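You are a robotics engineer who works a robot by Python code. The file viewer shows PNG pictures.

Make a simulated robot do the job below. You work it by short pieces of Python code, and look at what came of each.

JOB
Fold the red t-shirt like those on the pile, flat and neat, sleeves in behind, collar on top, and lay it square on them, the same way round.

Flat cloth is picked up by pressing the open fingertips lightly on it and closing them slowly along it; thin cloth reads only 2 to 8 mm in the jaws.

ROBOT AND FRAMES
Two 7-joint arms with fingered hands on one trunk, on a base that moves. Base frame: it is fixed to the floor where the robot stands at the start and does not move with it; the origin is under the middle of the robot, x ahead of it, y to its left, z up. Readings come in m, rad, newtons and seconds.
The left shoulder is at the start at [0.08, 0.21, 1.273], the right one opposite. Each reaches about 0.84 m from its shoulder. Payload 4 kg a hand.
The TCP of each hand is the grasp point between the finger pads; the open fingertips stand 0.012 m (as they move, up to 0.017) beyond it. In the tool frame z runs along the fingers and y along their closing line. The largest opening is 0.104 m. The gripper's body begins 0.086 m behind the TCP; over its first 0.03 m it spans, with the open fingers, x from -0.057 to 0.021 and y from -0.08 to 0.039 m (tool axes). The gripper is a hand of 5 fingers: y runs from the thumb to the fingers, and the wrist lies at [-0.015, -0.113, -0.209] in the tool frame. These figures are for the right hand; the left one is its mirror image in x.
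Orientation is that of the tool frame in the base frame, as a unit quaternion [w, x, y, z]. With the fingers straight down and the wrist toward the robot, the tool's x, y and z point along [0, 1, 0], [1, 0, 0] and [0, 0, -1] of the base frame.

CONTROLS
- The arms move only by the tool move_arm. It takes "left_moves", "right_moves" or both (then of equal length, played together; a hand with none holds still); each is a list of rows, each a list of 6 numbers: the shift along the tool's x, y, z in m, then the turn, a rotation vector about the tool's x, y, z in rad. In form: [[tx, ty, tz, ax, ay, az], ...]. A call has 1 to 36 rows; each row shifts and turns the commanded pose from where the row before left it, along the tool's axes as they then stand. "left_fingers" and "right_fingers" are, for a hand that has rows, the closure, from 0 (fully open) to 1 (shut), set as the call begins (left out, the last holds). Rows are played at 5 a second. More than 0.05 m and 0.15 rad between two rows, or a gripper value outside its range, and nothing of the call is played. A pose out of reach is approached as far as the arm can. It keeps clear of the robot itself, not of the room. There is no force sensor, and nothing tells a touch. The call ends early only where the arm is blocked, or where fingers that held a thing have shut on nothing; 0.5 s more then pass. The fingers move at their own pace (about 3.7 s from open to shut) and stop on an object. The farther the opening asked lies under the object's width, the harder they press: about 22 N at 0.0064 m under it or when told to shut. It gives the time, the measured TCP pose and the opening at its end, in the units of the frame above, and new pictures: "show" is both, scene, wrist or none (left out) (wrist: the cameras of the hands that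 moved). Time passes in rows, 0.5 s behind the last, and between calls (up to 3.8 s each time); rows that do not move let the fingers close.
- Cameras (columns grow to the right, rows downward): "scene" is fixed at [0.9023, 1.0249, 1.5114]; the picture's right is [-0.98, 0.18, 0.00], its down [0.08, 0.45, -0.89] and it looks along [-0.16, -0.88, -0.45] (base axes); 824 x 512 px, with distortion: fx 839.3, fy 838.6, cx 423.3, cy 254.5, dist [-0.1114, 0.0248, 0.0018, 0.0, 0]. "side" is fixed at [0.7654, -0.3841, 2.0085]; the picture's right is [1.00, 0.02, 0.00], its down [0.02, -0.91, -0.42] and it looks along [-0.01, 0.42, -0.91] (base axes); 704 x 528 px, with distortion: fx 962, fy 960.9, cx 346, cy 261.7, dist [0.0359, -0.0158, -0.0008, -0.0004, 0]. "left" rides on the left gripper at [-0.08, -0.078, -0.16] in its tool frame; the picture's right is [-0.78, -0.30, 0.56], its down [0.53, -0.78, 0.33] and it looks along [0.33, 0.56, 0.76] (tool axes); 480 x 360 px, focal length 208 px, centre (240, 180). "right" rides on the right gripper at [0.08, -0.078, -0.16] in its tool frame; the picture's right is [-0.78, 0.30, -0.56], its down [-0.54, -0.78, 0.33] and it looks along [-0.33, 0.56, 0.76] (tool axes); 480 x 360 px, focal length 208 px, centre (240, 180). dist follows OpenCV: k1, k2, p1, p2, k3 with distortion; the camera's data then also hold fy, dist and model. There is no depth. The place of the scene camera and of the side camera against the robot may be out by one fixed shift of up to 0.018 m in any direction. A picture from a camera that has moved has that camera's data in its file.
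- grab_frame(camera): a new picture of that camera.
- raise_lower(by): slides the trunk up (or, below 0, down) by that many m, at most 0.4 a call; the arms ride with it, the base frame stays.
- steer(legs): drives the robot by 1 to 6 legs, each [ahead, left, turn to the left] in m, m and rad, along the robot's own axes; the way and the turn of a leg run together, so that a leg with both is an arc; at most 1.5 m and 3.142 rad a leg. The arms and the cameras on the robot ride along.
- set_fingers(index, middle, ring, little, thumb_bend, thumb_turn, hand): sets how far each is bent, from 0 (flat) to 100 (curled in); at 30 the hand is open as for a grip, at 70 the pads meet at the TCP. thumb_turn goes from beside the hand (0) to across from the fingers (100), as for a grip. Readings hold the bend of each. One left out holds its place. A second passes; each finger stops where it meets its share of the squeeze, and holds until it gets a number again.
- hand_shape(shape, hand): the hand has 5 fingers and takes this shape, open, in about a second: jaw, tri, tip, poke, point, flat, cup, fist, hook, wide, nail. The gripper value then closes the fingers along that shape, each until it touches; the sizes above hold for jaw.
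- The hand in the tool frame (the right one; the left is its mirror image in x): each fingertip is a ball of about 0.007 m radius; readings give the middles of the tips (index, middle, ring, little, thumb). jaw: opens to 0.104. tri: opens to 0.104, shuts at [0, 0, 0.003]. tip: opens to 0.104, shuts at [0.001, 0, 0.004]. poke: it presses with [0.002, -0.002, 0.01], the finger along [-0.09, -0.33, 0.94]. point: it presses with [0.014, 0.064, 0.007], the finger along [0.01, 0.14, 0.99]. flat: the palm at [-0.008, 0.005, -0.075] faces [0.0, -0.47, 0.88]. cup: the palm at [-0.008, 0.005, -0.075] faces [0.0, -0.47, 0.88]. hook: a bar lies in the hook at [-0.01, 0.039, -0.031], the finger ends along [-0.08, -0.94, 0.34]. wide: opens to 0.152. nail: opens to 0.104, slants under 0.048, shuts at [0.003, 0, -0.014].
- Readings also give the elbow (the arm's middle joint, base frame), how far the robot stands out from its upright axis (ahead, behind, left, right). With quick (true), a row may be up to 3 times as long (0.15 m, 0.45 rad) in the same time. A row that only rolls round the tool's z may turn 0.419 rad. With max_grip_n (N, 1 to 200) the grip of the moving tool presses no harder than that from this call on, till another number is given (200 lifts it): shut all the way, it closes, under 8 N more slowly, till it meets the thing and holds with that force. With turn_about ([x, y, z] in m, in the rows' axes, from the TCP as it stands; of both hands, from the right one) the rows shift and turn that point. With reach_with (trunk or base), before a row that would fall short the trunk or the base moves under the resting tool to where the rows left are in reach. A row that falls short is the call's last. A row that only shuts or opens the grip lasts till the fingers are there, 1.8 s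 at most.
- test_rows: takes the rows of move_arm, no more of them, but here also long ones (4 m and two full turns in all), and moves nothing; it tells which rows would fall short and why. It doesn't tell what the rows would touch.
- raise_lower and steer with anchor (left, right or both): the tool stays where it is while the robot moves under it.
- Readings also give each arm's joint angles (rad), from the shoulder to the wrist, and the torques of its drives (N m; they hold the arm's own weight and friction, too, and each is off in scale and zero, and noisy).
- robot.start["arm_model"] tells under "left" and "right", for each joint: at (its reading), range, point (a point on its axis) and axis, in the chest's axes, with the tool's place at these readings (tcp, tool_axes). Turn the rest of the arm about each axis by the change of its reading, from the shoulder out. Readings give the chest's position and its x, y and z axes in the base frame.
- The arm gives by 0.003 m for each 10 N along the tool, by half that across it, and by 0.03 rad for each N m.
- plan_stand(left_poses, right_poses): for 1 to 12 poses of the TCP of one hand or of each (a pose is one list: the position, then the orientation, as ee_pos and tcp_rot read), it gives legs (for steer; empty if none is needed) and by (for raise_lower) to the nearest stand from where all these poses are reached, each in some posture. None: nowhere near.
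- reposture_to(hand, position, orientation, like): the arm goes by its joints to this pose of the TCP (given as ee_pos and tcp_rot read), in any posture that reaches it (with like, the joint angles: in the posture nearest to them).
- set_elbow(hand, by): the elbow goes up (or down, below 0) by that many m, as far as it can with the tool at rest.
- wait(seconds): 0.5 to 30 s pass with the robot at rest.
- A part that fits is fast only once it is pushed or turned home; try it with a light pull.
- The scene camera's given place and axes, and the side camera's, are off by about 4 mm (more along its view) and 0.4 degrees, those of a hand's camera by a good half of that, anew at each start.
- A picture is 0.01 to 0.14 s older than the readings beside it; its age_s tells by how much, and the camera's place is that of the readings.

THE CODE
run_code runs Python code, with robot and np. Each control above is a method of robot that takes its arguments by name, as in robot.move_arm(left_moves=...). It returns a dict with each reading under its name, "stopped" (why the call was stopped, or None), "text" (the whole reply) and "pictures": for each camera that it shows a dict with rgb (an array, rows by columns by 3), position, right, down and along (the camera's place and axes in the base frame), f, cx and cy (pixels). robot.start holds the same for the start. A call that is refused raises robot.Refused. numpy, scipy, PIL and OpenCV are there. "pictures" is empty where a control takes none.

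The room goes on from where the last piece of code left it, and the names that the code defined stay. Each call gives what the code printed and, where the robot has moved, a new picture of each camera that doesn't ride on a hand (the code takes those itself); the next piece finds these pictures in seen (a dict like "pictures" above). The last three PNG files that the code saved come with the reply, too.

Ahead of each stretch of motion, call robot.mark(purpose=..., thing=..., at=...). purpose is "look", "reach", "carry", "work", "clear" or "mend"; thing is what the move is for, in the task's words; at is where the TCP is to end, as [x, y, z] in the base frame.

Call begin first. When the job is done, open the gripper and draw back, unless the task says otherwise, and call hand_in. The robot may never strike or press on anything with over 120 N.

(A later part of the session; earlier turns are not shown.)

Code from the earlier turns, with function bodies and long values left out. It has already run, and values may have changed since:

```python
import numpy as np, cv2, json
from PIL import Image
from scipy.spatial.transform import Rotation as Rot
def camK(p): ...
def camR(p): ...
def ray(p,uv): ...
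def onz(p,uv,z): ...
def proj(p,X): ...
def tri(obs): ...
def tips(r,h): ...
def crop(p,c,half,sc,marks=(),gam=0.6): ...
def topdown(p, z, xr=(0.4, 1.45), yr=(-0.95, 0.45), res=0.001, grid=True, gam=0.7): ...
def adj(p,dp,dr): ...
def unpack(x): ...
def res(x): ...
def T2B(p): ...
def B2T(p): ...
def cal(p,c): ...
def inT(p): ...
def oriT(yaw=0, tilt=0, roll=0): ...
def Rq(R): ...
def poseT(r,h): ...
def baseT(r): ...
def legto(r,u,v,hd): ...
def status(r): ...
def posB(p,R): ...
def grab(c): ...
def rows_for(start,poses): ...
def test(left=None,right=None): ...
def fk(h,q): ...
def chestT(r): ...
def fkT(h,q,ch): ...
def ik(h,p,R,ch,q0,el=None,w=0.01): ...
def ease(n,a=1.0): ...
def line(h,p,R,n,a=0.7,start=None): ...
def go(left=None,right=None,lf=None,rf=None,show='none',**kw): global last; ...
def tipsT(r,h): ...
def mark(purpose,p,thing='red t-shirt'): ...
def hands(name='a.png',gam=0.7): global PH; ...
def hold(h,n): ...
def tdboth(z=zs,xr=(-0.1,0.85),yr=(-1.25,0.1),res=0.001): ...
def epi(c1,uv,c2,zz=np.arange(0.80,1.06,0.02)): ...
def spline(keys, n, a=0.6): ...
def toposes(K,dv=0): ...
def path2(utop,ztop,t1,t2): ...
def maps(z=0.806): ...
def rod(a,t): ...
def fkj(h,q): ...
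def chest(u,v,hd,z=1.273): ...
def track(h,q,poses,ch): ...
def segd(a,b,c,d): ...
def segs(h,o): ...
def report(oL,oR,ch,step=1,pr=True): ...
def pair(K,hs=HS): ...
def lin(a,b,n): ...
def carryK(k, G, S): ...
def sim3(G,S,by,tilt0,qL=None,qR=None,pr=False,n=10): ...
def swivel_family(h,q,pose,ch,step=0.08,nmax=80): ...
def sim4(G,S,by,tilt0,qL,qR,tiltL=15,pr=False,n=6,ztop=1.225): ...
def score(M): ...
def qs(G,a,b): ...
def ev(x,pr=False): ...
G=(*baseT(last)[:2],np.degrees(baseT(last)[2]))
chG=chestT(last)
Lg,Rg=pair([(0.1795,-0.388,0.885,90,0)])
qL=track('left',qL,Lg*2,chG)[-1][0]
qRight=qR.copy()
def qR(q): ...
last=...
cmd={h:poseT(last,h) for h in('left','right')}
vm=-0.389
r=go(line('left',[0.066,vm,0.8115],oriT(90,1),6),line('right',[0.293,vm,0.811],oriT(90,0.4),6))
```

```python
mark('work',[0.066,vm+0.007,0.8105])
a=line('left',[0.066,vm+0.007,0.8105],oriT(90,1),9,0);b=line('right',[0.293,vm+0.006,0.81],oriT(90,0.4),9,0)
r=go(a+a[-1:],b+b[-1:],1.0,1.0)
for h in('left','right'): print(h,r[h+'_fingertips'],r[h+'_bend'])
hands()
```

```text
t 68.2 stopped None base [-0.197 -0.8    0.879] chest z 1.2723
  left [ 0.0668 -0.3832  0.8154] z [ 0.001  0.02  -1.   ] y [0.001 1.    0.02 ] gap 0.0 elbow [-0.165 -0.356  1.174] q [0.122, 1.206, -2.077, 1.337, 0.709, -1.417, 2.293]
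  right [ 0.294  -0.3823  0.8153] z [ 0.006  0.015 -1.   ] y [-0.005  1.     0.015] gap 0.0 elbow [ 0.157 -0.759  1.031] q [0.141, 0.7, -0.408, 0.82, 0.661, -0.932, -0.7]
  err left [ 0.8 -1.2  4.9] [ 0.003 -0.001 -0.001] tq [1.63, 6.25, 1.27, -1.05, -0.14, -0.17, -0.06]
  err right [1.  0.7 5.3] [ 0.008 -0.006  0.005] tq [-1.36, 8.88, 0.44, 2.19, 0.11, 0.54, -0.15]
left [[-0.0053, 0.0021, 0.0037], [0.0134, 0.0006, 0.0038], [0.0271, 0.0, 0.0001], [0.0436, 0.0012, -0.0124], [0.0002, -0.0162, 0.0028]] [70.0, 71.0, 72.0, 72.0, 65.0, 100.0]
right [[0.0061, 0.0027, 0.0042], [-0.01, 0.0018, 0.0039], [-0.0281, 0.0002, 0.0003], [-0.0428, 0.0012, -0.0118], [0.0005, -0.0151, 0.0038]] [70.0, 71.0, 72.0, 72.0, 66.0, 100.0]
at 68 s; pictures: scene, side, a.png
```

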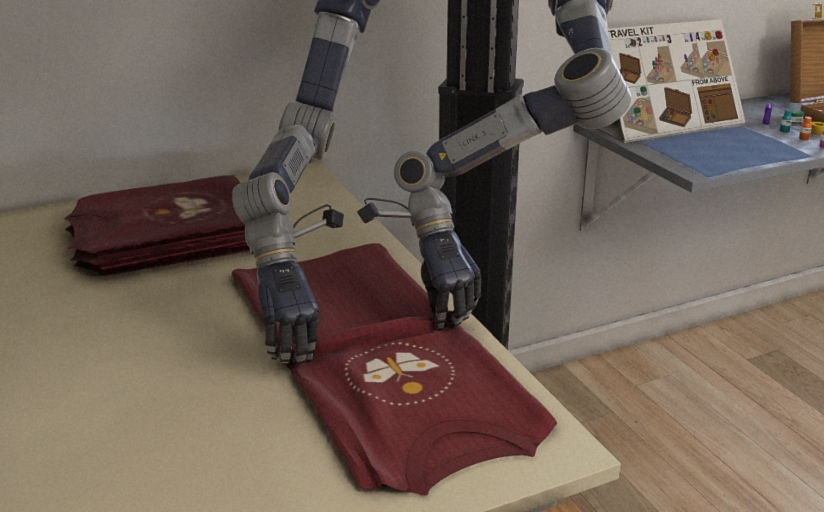

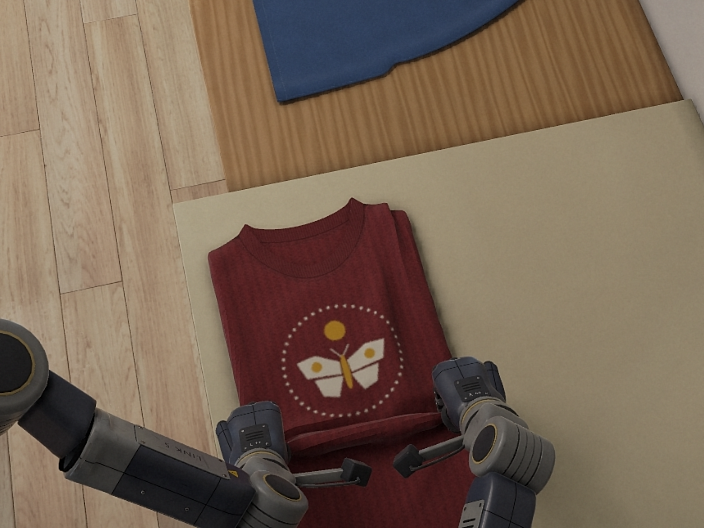

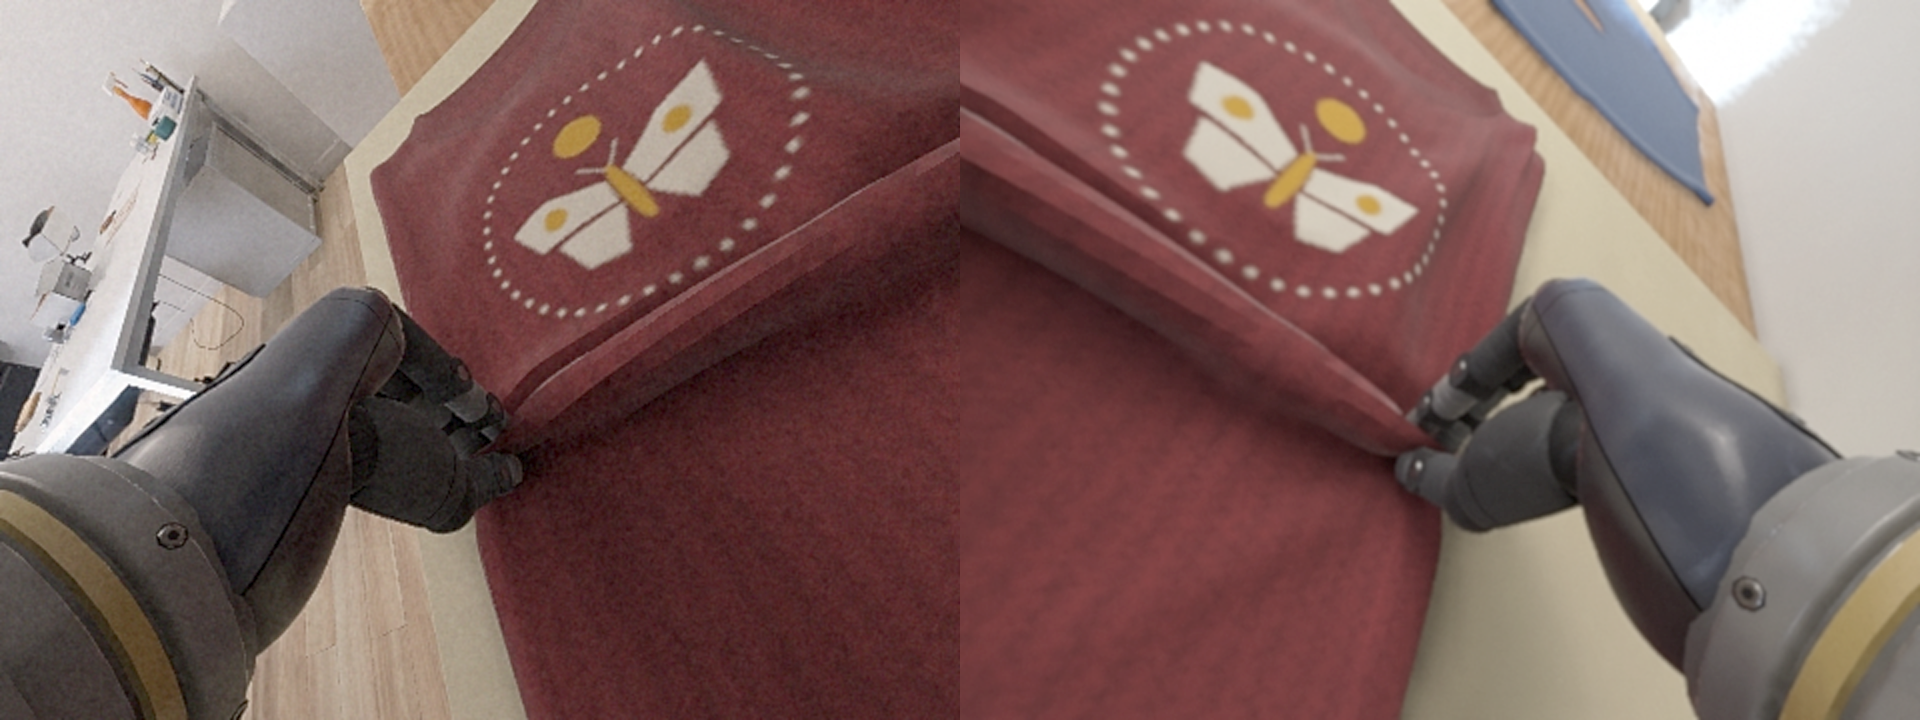

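```python
HS2=0.115
K=spline([(0.1795,-0.3825,0.811,90,0.7),(0.1795,-0.378,0.86,90,1),(0.1795,-0.368,0.93,90,2)],9,0.5)
Lp,Rp=pair(K,HS2)
t=test(Lp,Rp)['text'].split('\n')[0]; print(t)
if t.startswith('every'):
    mark('work',Lp[-1][0]); r=go(Lp,Rp); hands()
```

```text
every row is in reach
t 71.9 stopped None base [-0.197 -0.8    0.879] chest z 1.2727
  left [ 0.0643 -0.3674  0.9306] z [-0.001  0.04  -0.999] y [0.001 0.999 0.04 ] gap 0.0 elbow [-0.184 -0.33   1.241] q [0.22, 1.44, -1.941, 1.585, 0.848, -1.6, 2.213]
  right [ 0.2943 -0.368   0.9302] z [-0.001  0.04  -0.999] y [-0.005  0.999  0.04 ] gap 0.0 elbow [ 0.175 -0.747  1.049] q [0.159, 0.791, -0.396, 1.061, 0.621, -1.201, -0.532]
  err left [-0.2  0.6  0.6] [ 0.006  0.001 -0.001] tq [-0.21, 8.17, 3.36, 0.08, -0.78, -0.38, 0.0]
  err right [-0.2  0.   0.2] [0.006 0.001 0.005] tq [-0.47, 13.17, 1.84, 5.26, 0.53, 0.95, -0.19]
at 72 s; pictures: scene, side, a.png
```

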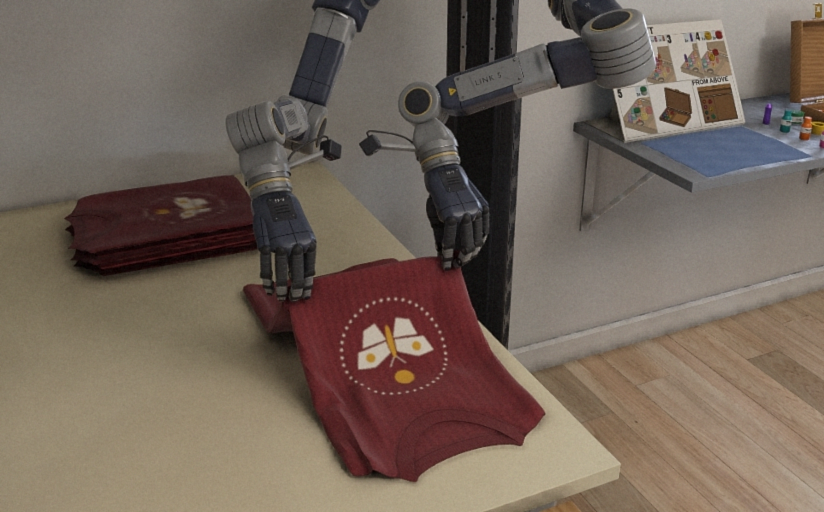

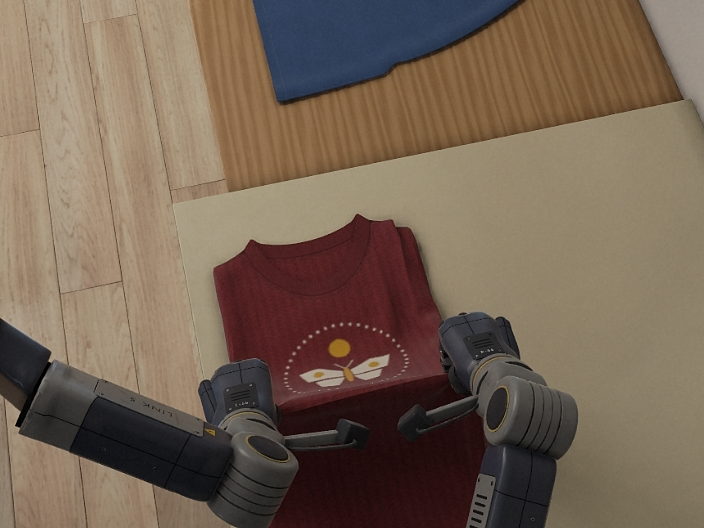

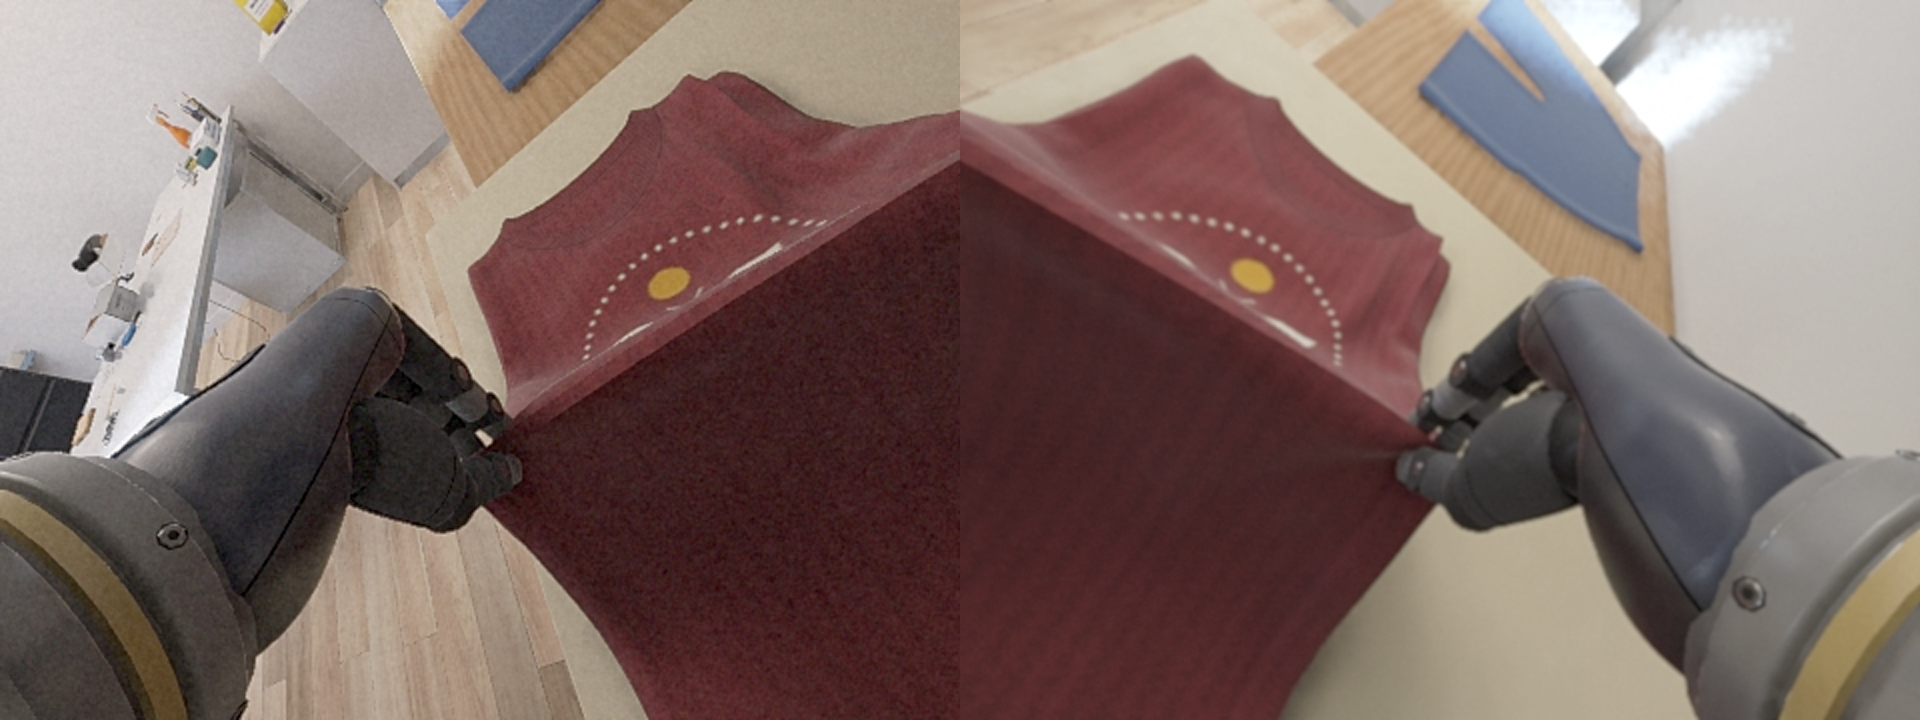

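```python
mark('work',[0.0645,-0.368,1.225])
last=robot.raise_lower(by=0.17); status(last)
dz=last['chest position'][2]-1.2727
for h in cmd: cmd[h]=(cmd[h][0]+[0,0,dz],cmd[h][1])
print(dz,[(poseT(last,h)[0]-cmd[h][0]).round(4) for h in cmd])
z0=cmd['left'][0][2]
K=spline([(0.1795,-0.368,z0,90,2),(0.1795,-0.368,1.225,90,3)],9,0.6)
Lp,Rp=pair(K,HS2)
t=test(Lp,Rp)['text'].split('\n')[0]; print(t)
if t.startswith('every') and last['stopped'] is None:
    r=go(Lp,Rp)
hands()
```

```text
t 74.8 stopped None base [-0.197 -0.8    0.879] chest z 1.4425
  left [ 0.0644 -0.3673  1.0992] z [-0.001  0.04  -0.999] y [0.001 0.999 0.04 ] gap 0.0 elbow [-0.183 -0.33   1.412] q [0.218, 1.443, -1.948, 1.587, 0.853, -1.595, 2.218]
  right [ 0.295  -0.3673  1.0987] z [-0.001  0.04  -0.999] y [-0.005  0.999  0.04 ] gap 0.0 elbow [ 0.175 -0.748  1.219] q [0.162, 0.792, -0.405, 1.059, 0.628, -1.196, -0.529]
0.16979999999999995 [array([-0.0001,  0.0007, -0.0006]), array([ 0.0005,  0.0007, -0.0011])]
every row is in reach
t 77.0 stopped None base [-0.197 -0.8    0.879] chest z 1.4404
  left [ 0.0642 -0.3678  1.2257] z [-0.003  0.057 -0.998] y [0.003 0.998 0.057] gap 0.0 elbow [-0.196 -0.325  1.479] q [0.258, 1.689, -1.717, 1.698, 1.068, -1.785, 2.098]
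  right [ 0.294  -0.3682  1.225 ] z [-0.003  0.059 -0.998] y [-0.005  0.998  0.059] gap 0.0 elbow [ 0.204 -0.722  1.258] q [0.162, 0.981, -0.365, 1.194, 0.651, -1.466, -0.396]
  err left [-0.3  0.2  0.7] [ 0.004  0.003 -0.003] tq [-0.23, 8.23, 3.76, -1.13, -0.82, -0.41, 0.07]
  err right [-0.5 -0.2  0. ] [0.006 0.003 0.006] tq [0.16, 14.18, 2.28, 4.62, 0.5, 0.9, -0.05]
at 77 s; pictures: scene, side, a.png
```

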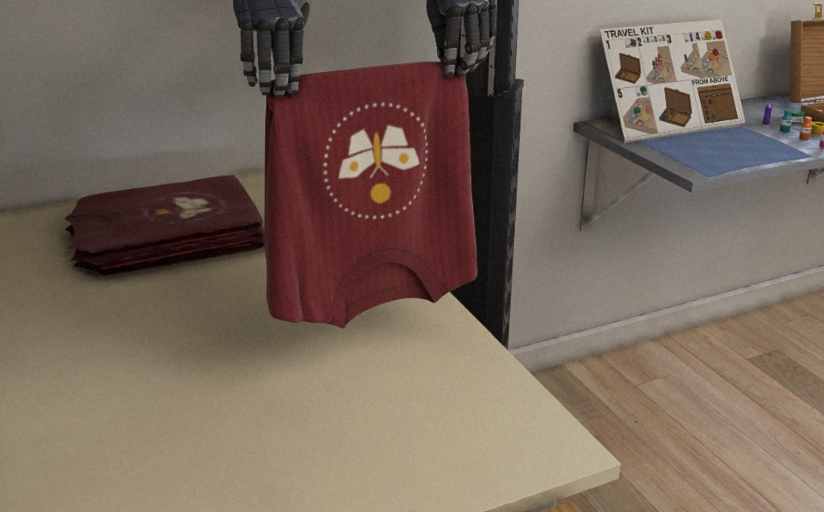

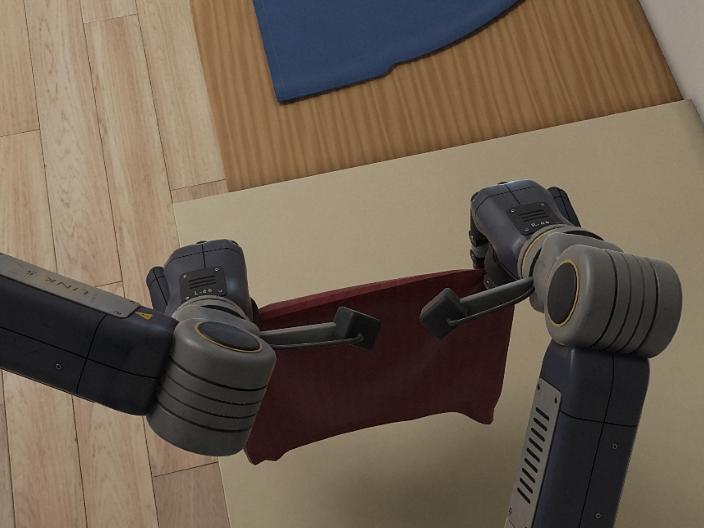

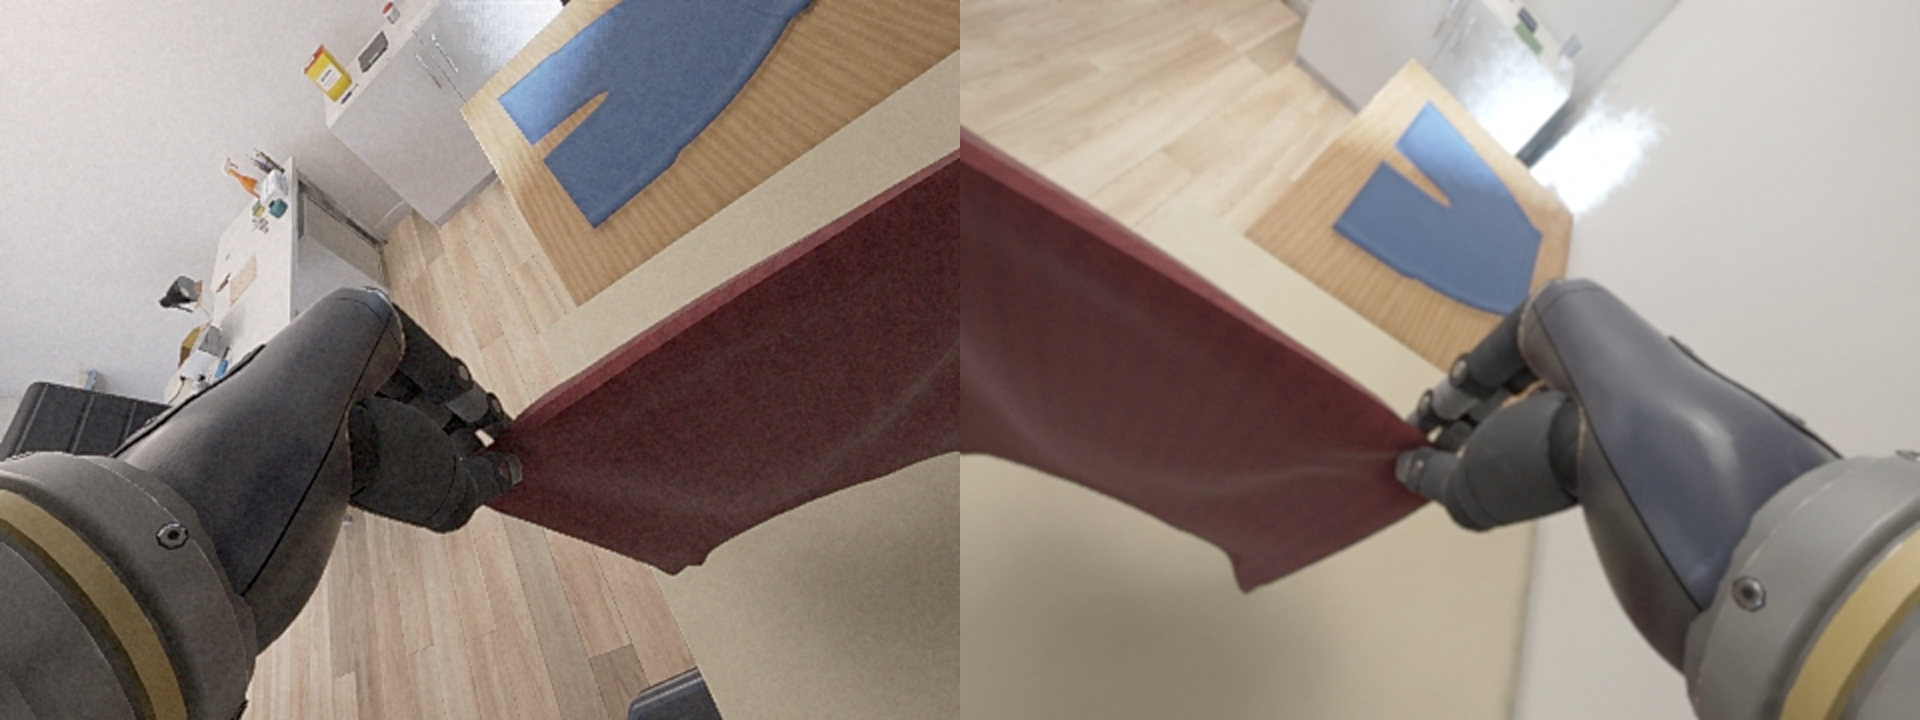

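```python
def onv(p,uv,v):
    d=ray(p,uv)[0];o=p['position']; return (o+d*(v-o[1])/d[1]).round(3)
for v in(-0.34,-0.37): print(v,[onv(PH['scene'],uv,v) for uv in[(344,327),(436,303),(271,317),(477,277)]])
print(tri([(PH['side'],(489,424)),(PH['right'],(144,295.5))]))
print(tri([(PH['side'],(254,464)),(PH['left'],(338,287))]))
print(tri([(PH['side'],(460,411)),(PH['right'],(134,275))]))
Image.fromarray(np.hstack([crop(PH['scene'],(372,195),150,3),crop(PH['side'],(375,370),150,3)])).save('a.png')
Gn=(*baseT(last)[:2],np.degrees(baseT(last)[2]))
for S_ in[(-0.17,-0.73,-5),(-0.16,-0.74,-3),(-0.15,-0.74,0)]:
    chS=chest(*S_,z=1.441);k=carryK((0.1795,-0.368,1.225,90,3),Gn,S_); st=(0.64,-0.932,1.225,0,28); en=(0.26,-0.932,0.88,0,22)
    Lp,Rp=pair([k]+lin(k,st,6)+lin(st,en,8),HS2)
    M=report(track('left',last['left_joint angles'],Lp,chS),track('right',last['right_joint angles'],Rp,chS),chS,2,False)
    print(S_,np.round(k,2),M.min(0).round(2),M[:,6].max().round(4))
```

```text
-0.34 [array([ 0.244, -0.34 ,  0.873]), array([ 0.098, -0.34 ,  0.878]), array([ 0.348, -0.34 ,  0.916]), array([ 0.03 , -0.34 ,  0.907])]
-0.37 [array([ 0.234, -0.37 ,  0.854]), array([ 0.084, -0.37 ,  0.859]), array([ 0.342, -0.37 ,  0.898]), array([ 0.013, -0.37 ,  0.889])]
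(array([ 0.32413825, -0.43206962,  0.89503308]), [array([ 1. , -0.4]), array([-0.6, -0.2])])
(array([ 0.04501314, -0.41758367,  0.90302431]), [array([0.3, 0.2]), array([-0.2, -0.1])])
(array([ 0.29350873, -0.40626809,  0.88474612]), [array([-2.1,  0.1]), array([1. , 0.7])])
(-0.17, -0.73, -5) [ 0.4  -0.79  1.23 34.66  3.  ] [ 0.23  0.53  0.22  0.18 -1.06  1.14  0.  ] 0.0001
(-0.16, -0.74, -3) [ 0.41 -0.78  1.23 36.66  3.  ] [ 0.23  0.55  0.22  0.16 -1.06  1.14  0.  ] 0.0001
(-0.15, -0.74, 0) [ 0.42 -0.75  1.23 39.66  3.  ] [ 0.23  0.55  0.22  0.15 -1.06  1.14  0.  ] 0.0001
at 77 s; pictures: a.png
```

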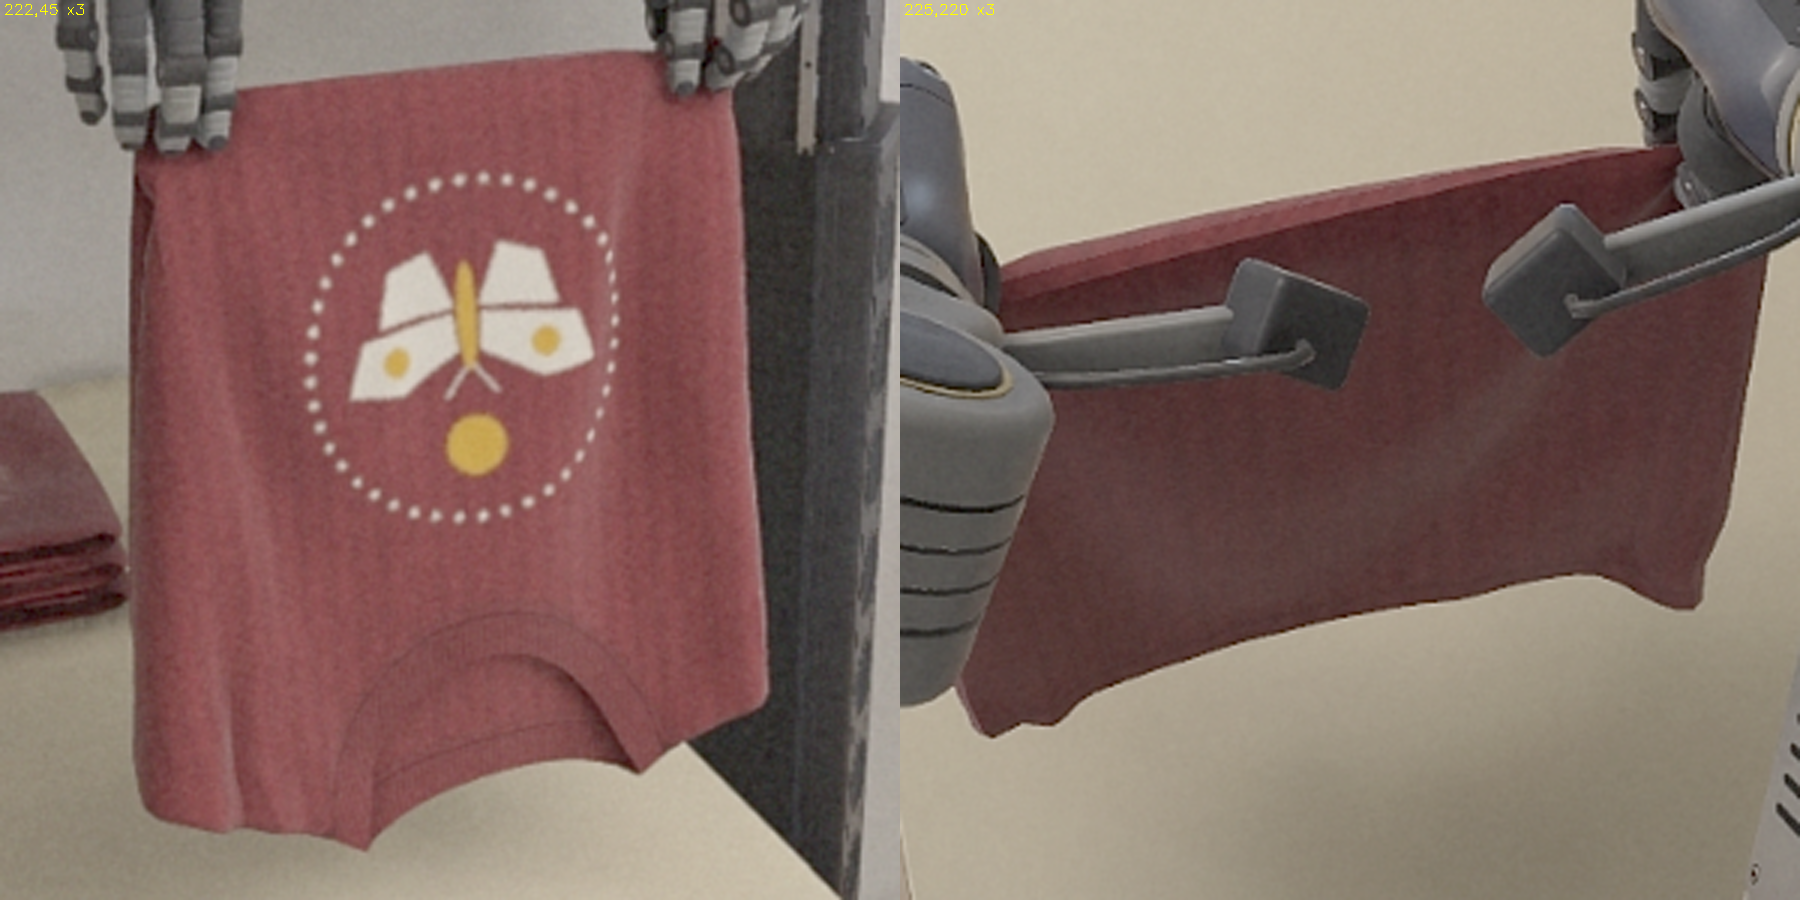

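```python
S_=(-0.16,-0.74,-3)
mark('carry',[0.41,-0.78,1.225])
last=robot.steer(legs=[legto(last,S_[0],S_[1],np.radians(S_[2]))]); status(last)
cmd={h:poseT(last,h) for h in('left','right')}
hands()
Image.fromarray(np.hstack([topdown(PH['left'],0.849,(0.15,0.7),(-1.2,-0.65),0.0007),topdown(PH['right'],0.849,(0.15,0.7),(-1.2,-0.65),0.0007)])).save('td1.png')
```

```text
t 80.5 stopped None base [-0.158 -0.742 -0.048] chest z 1.4404
  left [ 0.342  -0.6847  1.2253] z [ 0.044  0.038 -0.998] y [0.797 0.601 0.058] gap 0.0 elbow [ 0.218 -0.451  1.479] q [0.258, 1.689, -1.717, 1.696, 1.068, -1.784, 2.098]
  right [ 0.4808 -0.8678  1.2246] z [ 0.045  0.04  -0.998] y [0.792 0.608 0.06 ] gap 0.0 elbow [ 0.143 -1.009  1.258] q [0.161, 0.981, -0.365, 1.192, 0.653, -1.466, -0.398]
at 81 s; pictures: scene, side, a.png, td1.png
```

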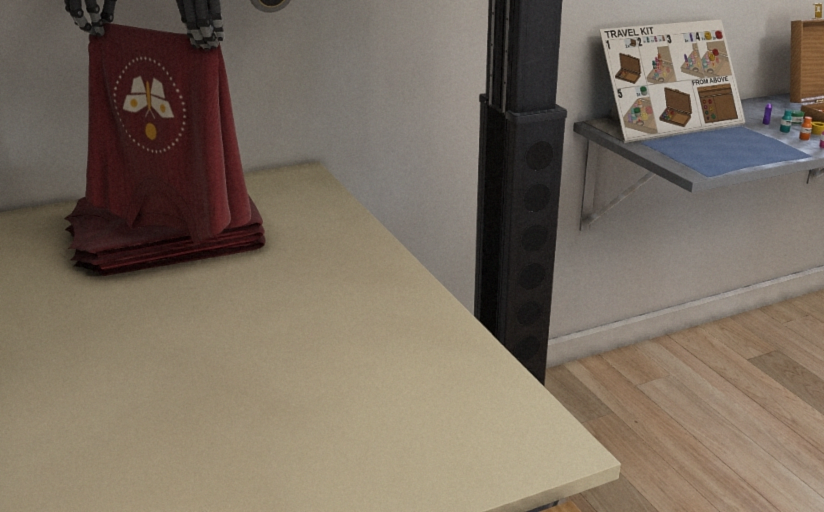

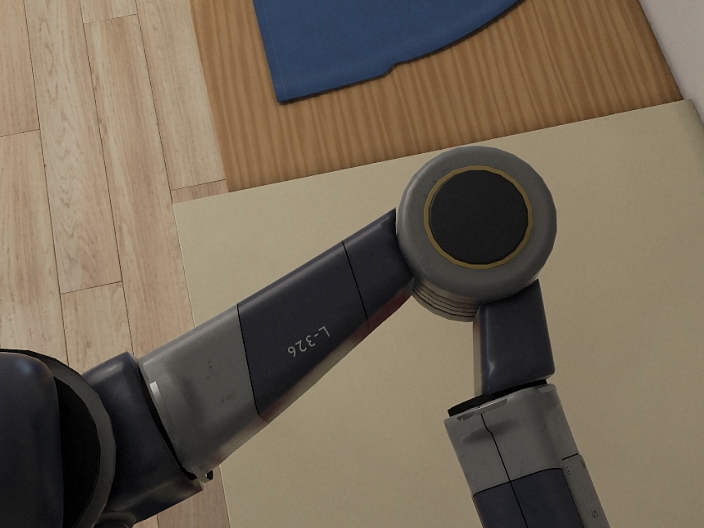

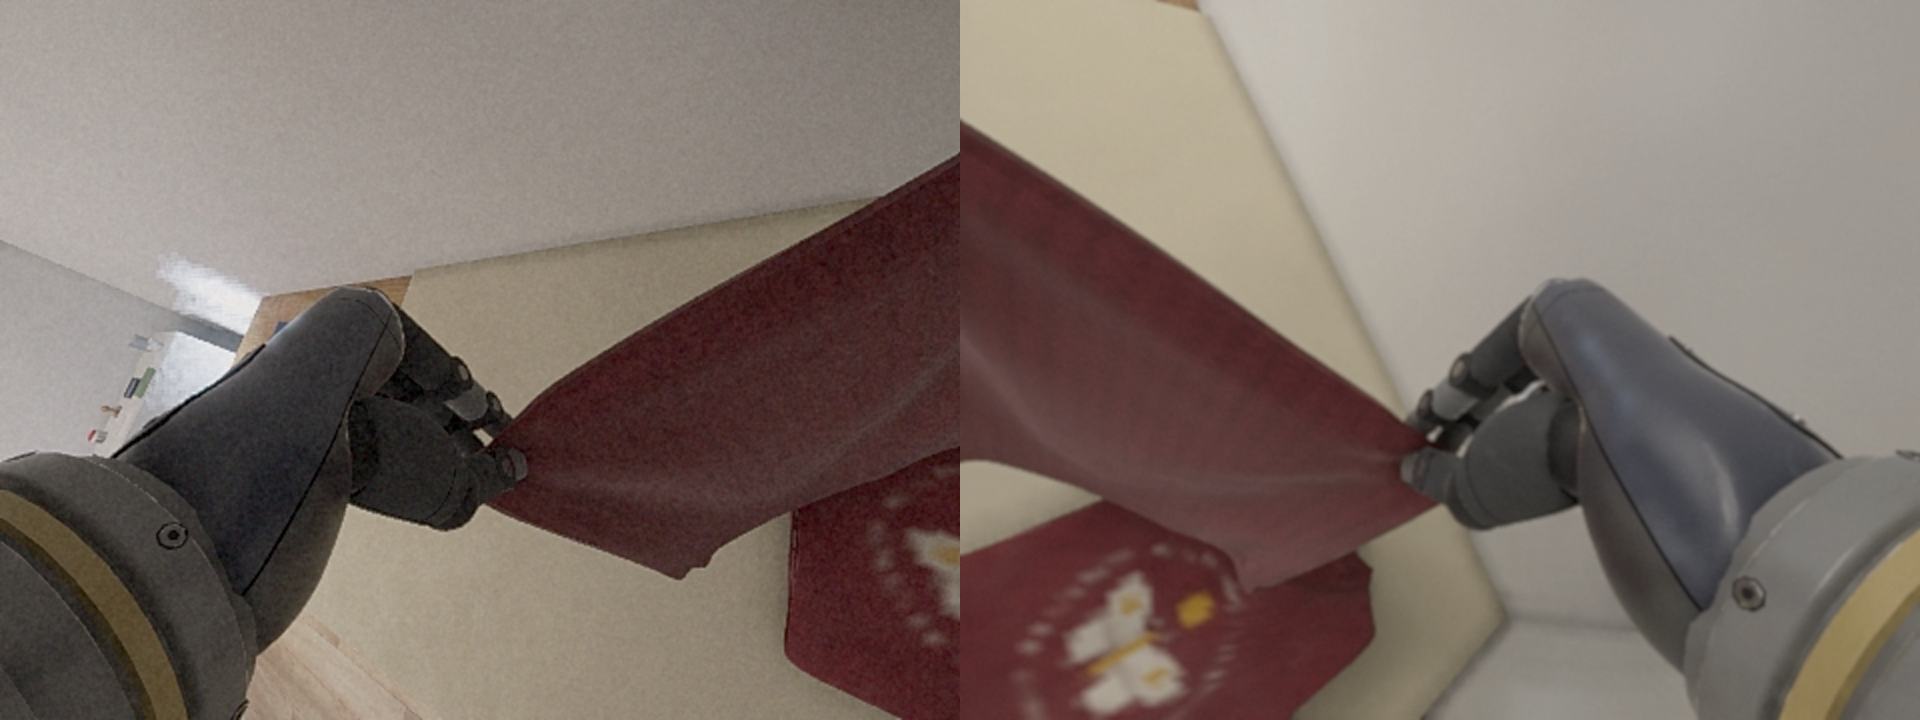

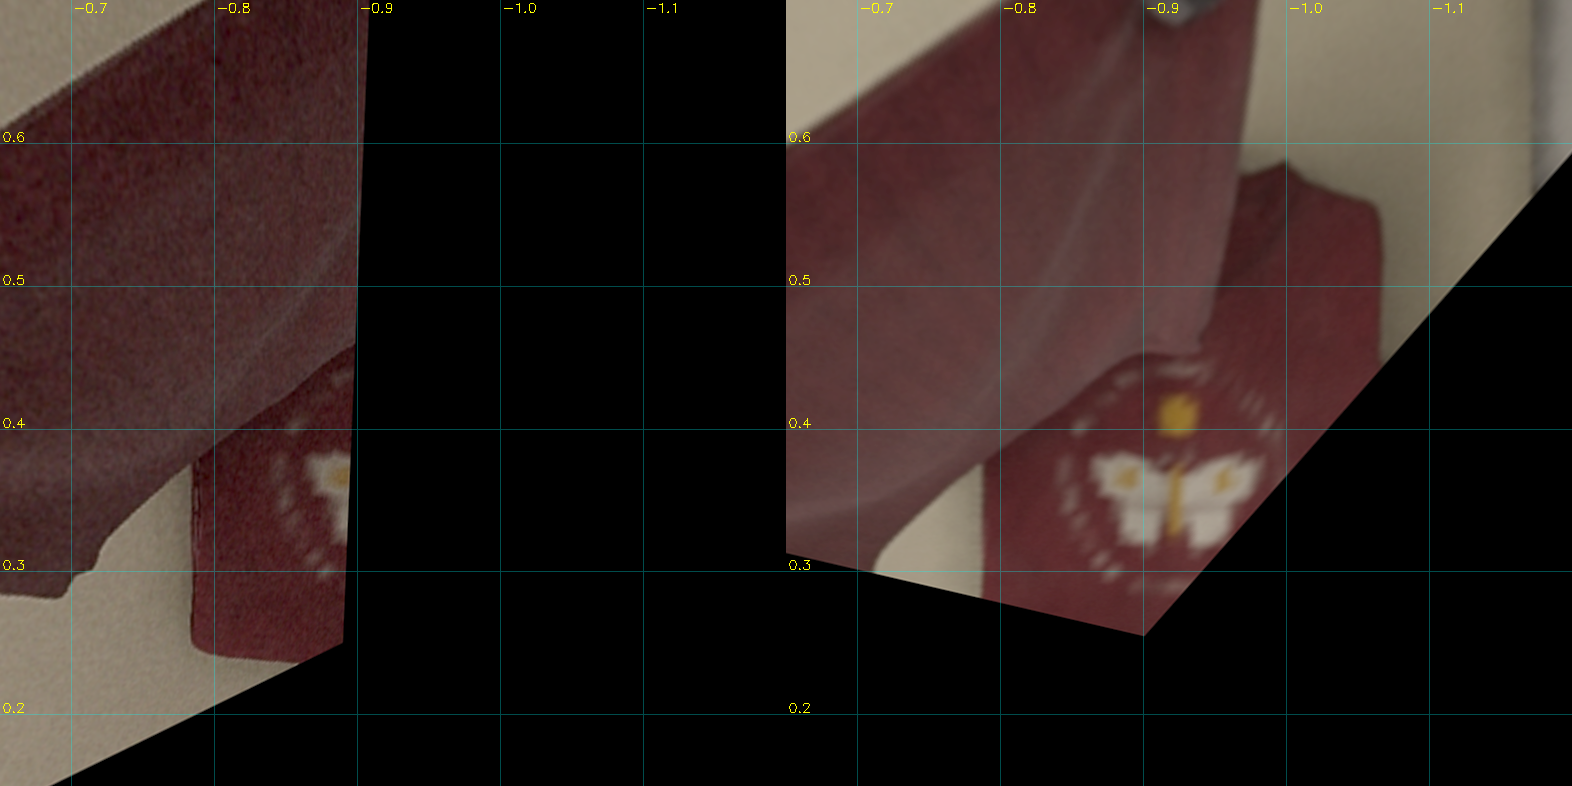

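```python
vp=-0.926
c0=(cmd['left'][0]+cmd['right'][0])/2; d=cmd['left'][0]-cmd['right'][0]; yaw0=np.degrees(np.arctan2(-d[0],d[1])); print(c0,yaw0,np.linalg.norm(d))
K=spline([(*c0,yaw0,3.3),(0.46,-0.815,1.238,29,9),(0.56,-0.89,1.24,11,19),(0.632,vp,1.232,0,26)],16,0.8)
Lp,Rp=pair(K,HS2)
chS=chestT(last)
M=report(track('left',last['left_joint angles'],Lp,chS),track('right',last['right_joint angles'],Rp,chS),chS,5,True)
t=test(Lp,Rp)['text'].split('\n')[0]; print(t)
if t.startswith('every') and M[:,4].min()>-1.1:
    mark('carry',Lp[-1][0]); r=go(Lp,Rp); hands()
    Image.fromarray(np.hstack([topdown(PH['left'],0.849,(0.15,0.7),(-1.2,-0.65),0.0007),topdown(PH['right'],0.849,(0.15,0.7),(-1.2,-0.65),0.0007)])).save('td1.png')
```

```text
[ 0.41138042 -0.77624326  1.22495   ] 37.154329636685084 0.229827979149624
0 L [ 0.25  1.69 -1.72  1.67  1.06 -1.77  2.08] [ 0.22 -0.45  1.48] R [ 0.17  0.99 -0.36  1.17  0.65 -1.45 -0.4 ] [ 0.15 -1.01  1.26] [ 0.24  0.56  0.23  0.23 -1.01  1.26  0.  ]
5 L [ 0.13  1.71 -1.79  1.41  0.92 -1.57  1.83] [ 0.23 -0.49  1.48] R [ 0.23  1.   -0.3   1.11  0.61 -1.29 -0.38] [ 0.14 -1.02  1.26] [ 0.44  0.72  0.23  0.23 -1.02  1.26  0.  ]
10 L [-0.04  1.63 -1.87  0.94  0.76 -1.11  1.52] [ 0.23 -0.54  1.46] R [ 0.26  1.02 -0.25  0.96  0.48 -0.98 -0.28] [ 0.15 -1.03  1.27] [ 0.54  0.92  0.23  0.23 -1.05  1.27  0.  ]
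15 L [-0.2   1.52 -1.87  0.48  0.75 -0.73  1.31] [ 0.23 -0.59  1.43] R [ 0.23  1.06 -0.23  0.78  0.36 -0.73 -0.17] [ 0.15 -1.03  1.28] [ 0.44  0.75  0.23  0.23 -1.06  1.28  0.  ]
every row is in reach
t 86.6 stopped None base [-0.158 -0.742 -0.048] chest z 1.4403
  left [ 0.6314 -0.8111  1.2327] z [ 0.437 -0.001 -0.899] y [0.899 0.001 0.437] gap 0.0 elbow [ 0.227 -0.582  1.433] q [-0.18, 1.527, -1.868, 0.527, 0.728, -0.749, 1.333]
  right [ 0.6314 -1.0419  1.2318] z [ 0.441 -0.002 -0.897] y [0.897 0.005 0.441] gap 0.0 elbow [ 0.149 -1.026  1.273] q [0.234, 1.044, -0.218, 0.817, 0.349, -0.747, -0.171]
  err left [-0.6 -0.1  0.7] [-0.001  0.001  0.   ] tq [0.69, 12.6, 1.51, -2.28, -0.95, 0.13, 0.01]
  err right [-0.6 -0.9 -0.2] [-0.004 -0.003  0.004] tq [0.15, 15.75, 1.1, 6.28, 0.19, 1.38, -0.09]
at 87 s; pictures: scene, side, a.png, td1.png
```

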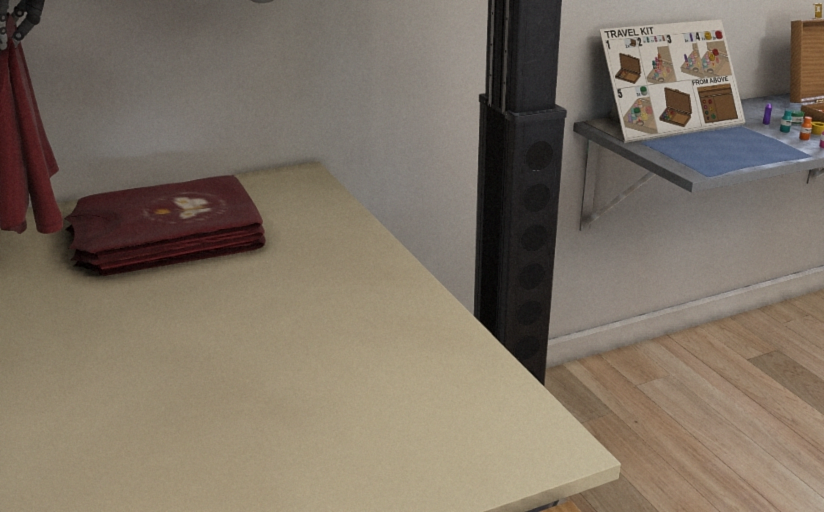

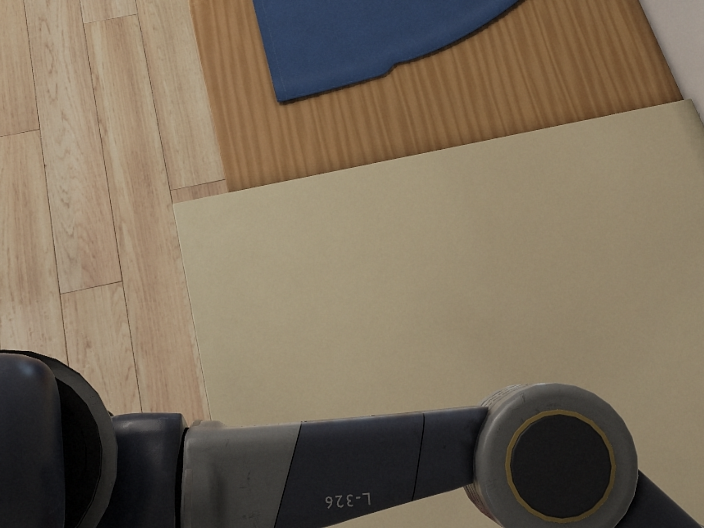

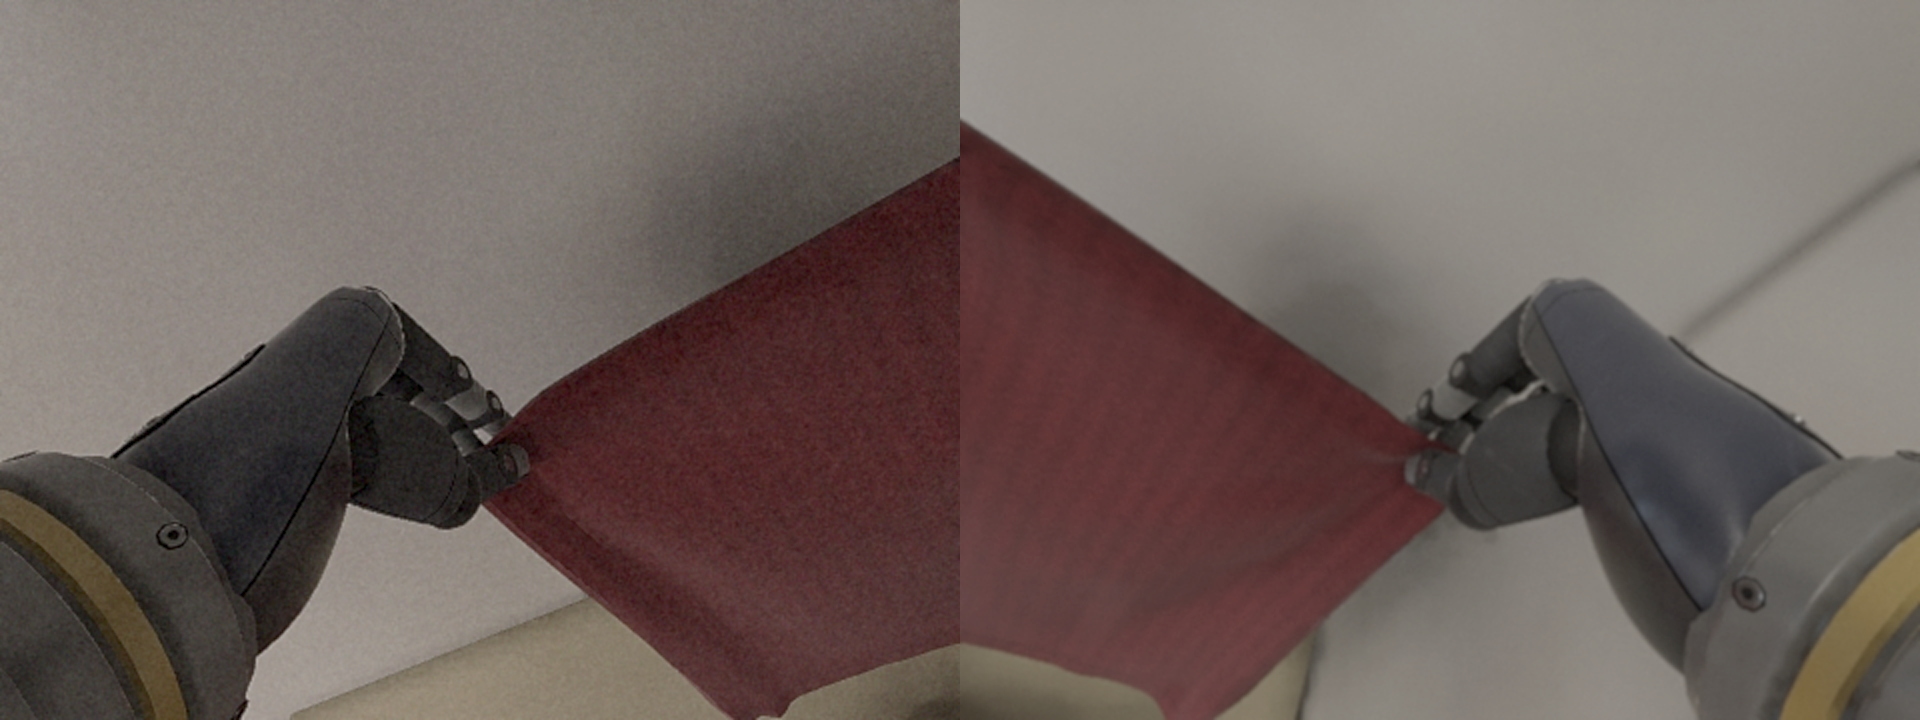

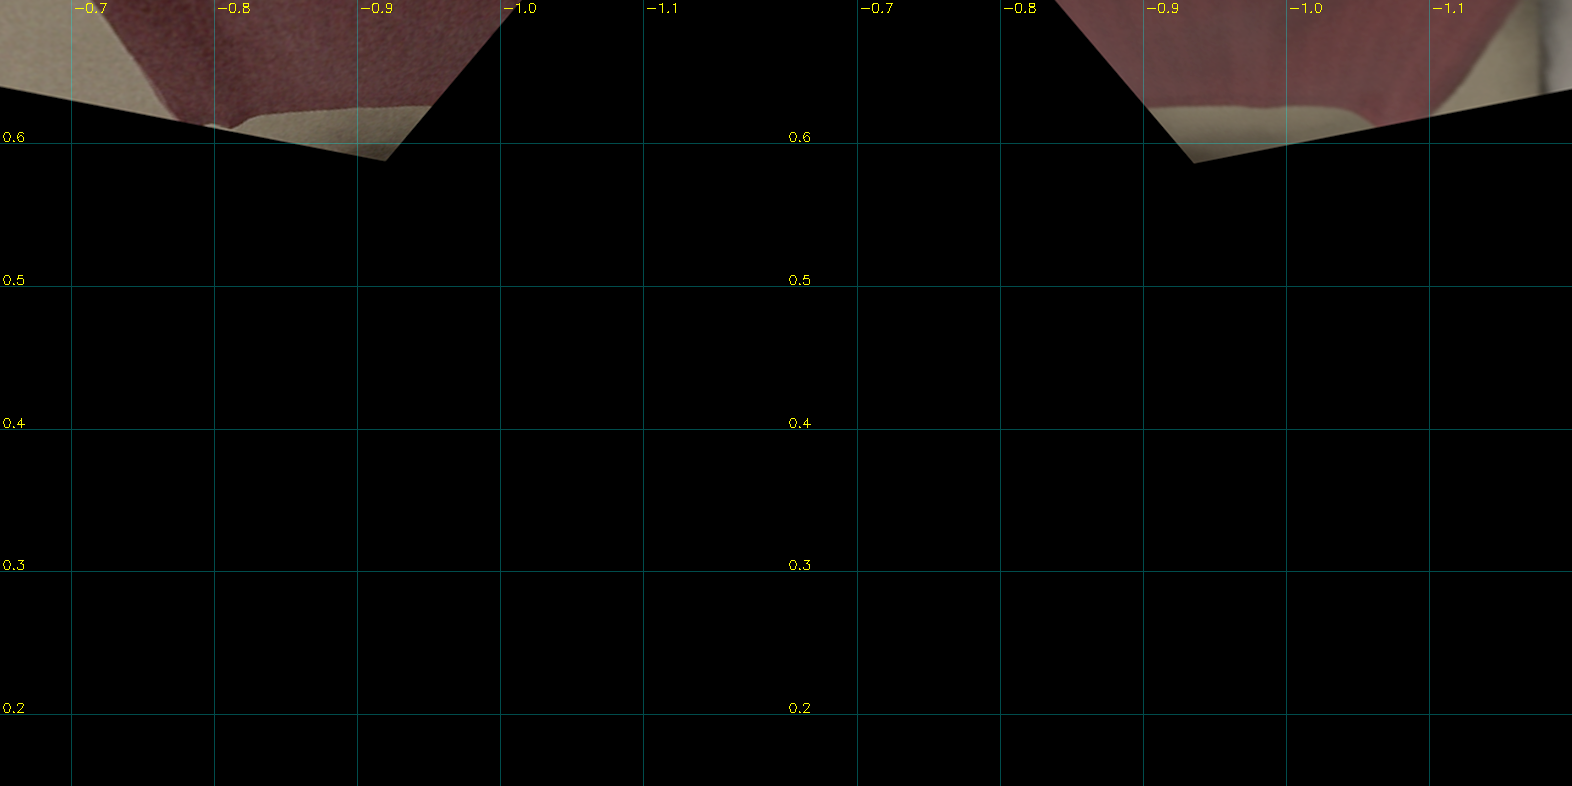

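```python
print([onv(PH['scene'],uv,-0.79) for uv in[(38,233),(58,231),(20,232),(3,229)]])
print([onv(PH['scene'],uv,-1.06) for uv in[(64,218),(59,170)]])
print(tri([(PH['left'],(478,322)),(PH['right'],(2,322))]))
Image.fromarray(crop(PH['scene'],(130,150),140,5)).save('a.png')
```

```text
[array([ 0.64 , -0.79 ,  0.907]), array([ 0.607, -0.79 ,  0.905]), array([ 0.668, -0.79 ,  0.915]), array([ 0.694, -0.79 ,  0.926])]
[array([ 0.598, -1.06 ,  0.817]), array([ 0.59, -1.06,  0.92])]
(array([ 0.57352375, -0.92739059,  1.03708591]), [array([0.4, 0.5]), array([ 0.4, -0.5])])
at 87 s; pictures: a.png
```

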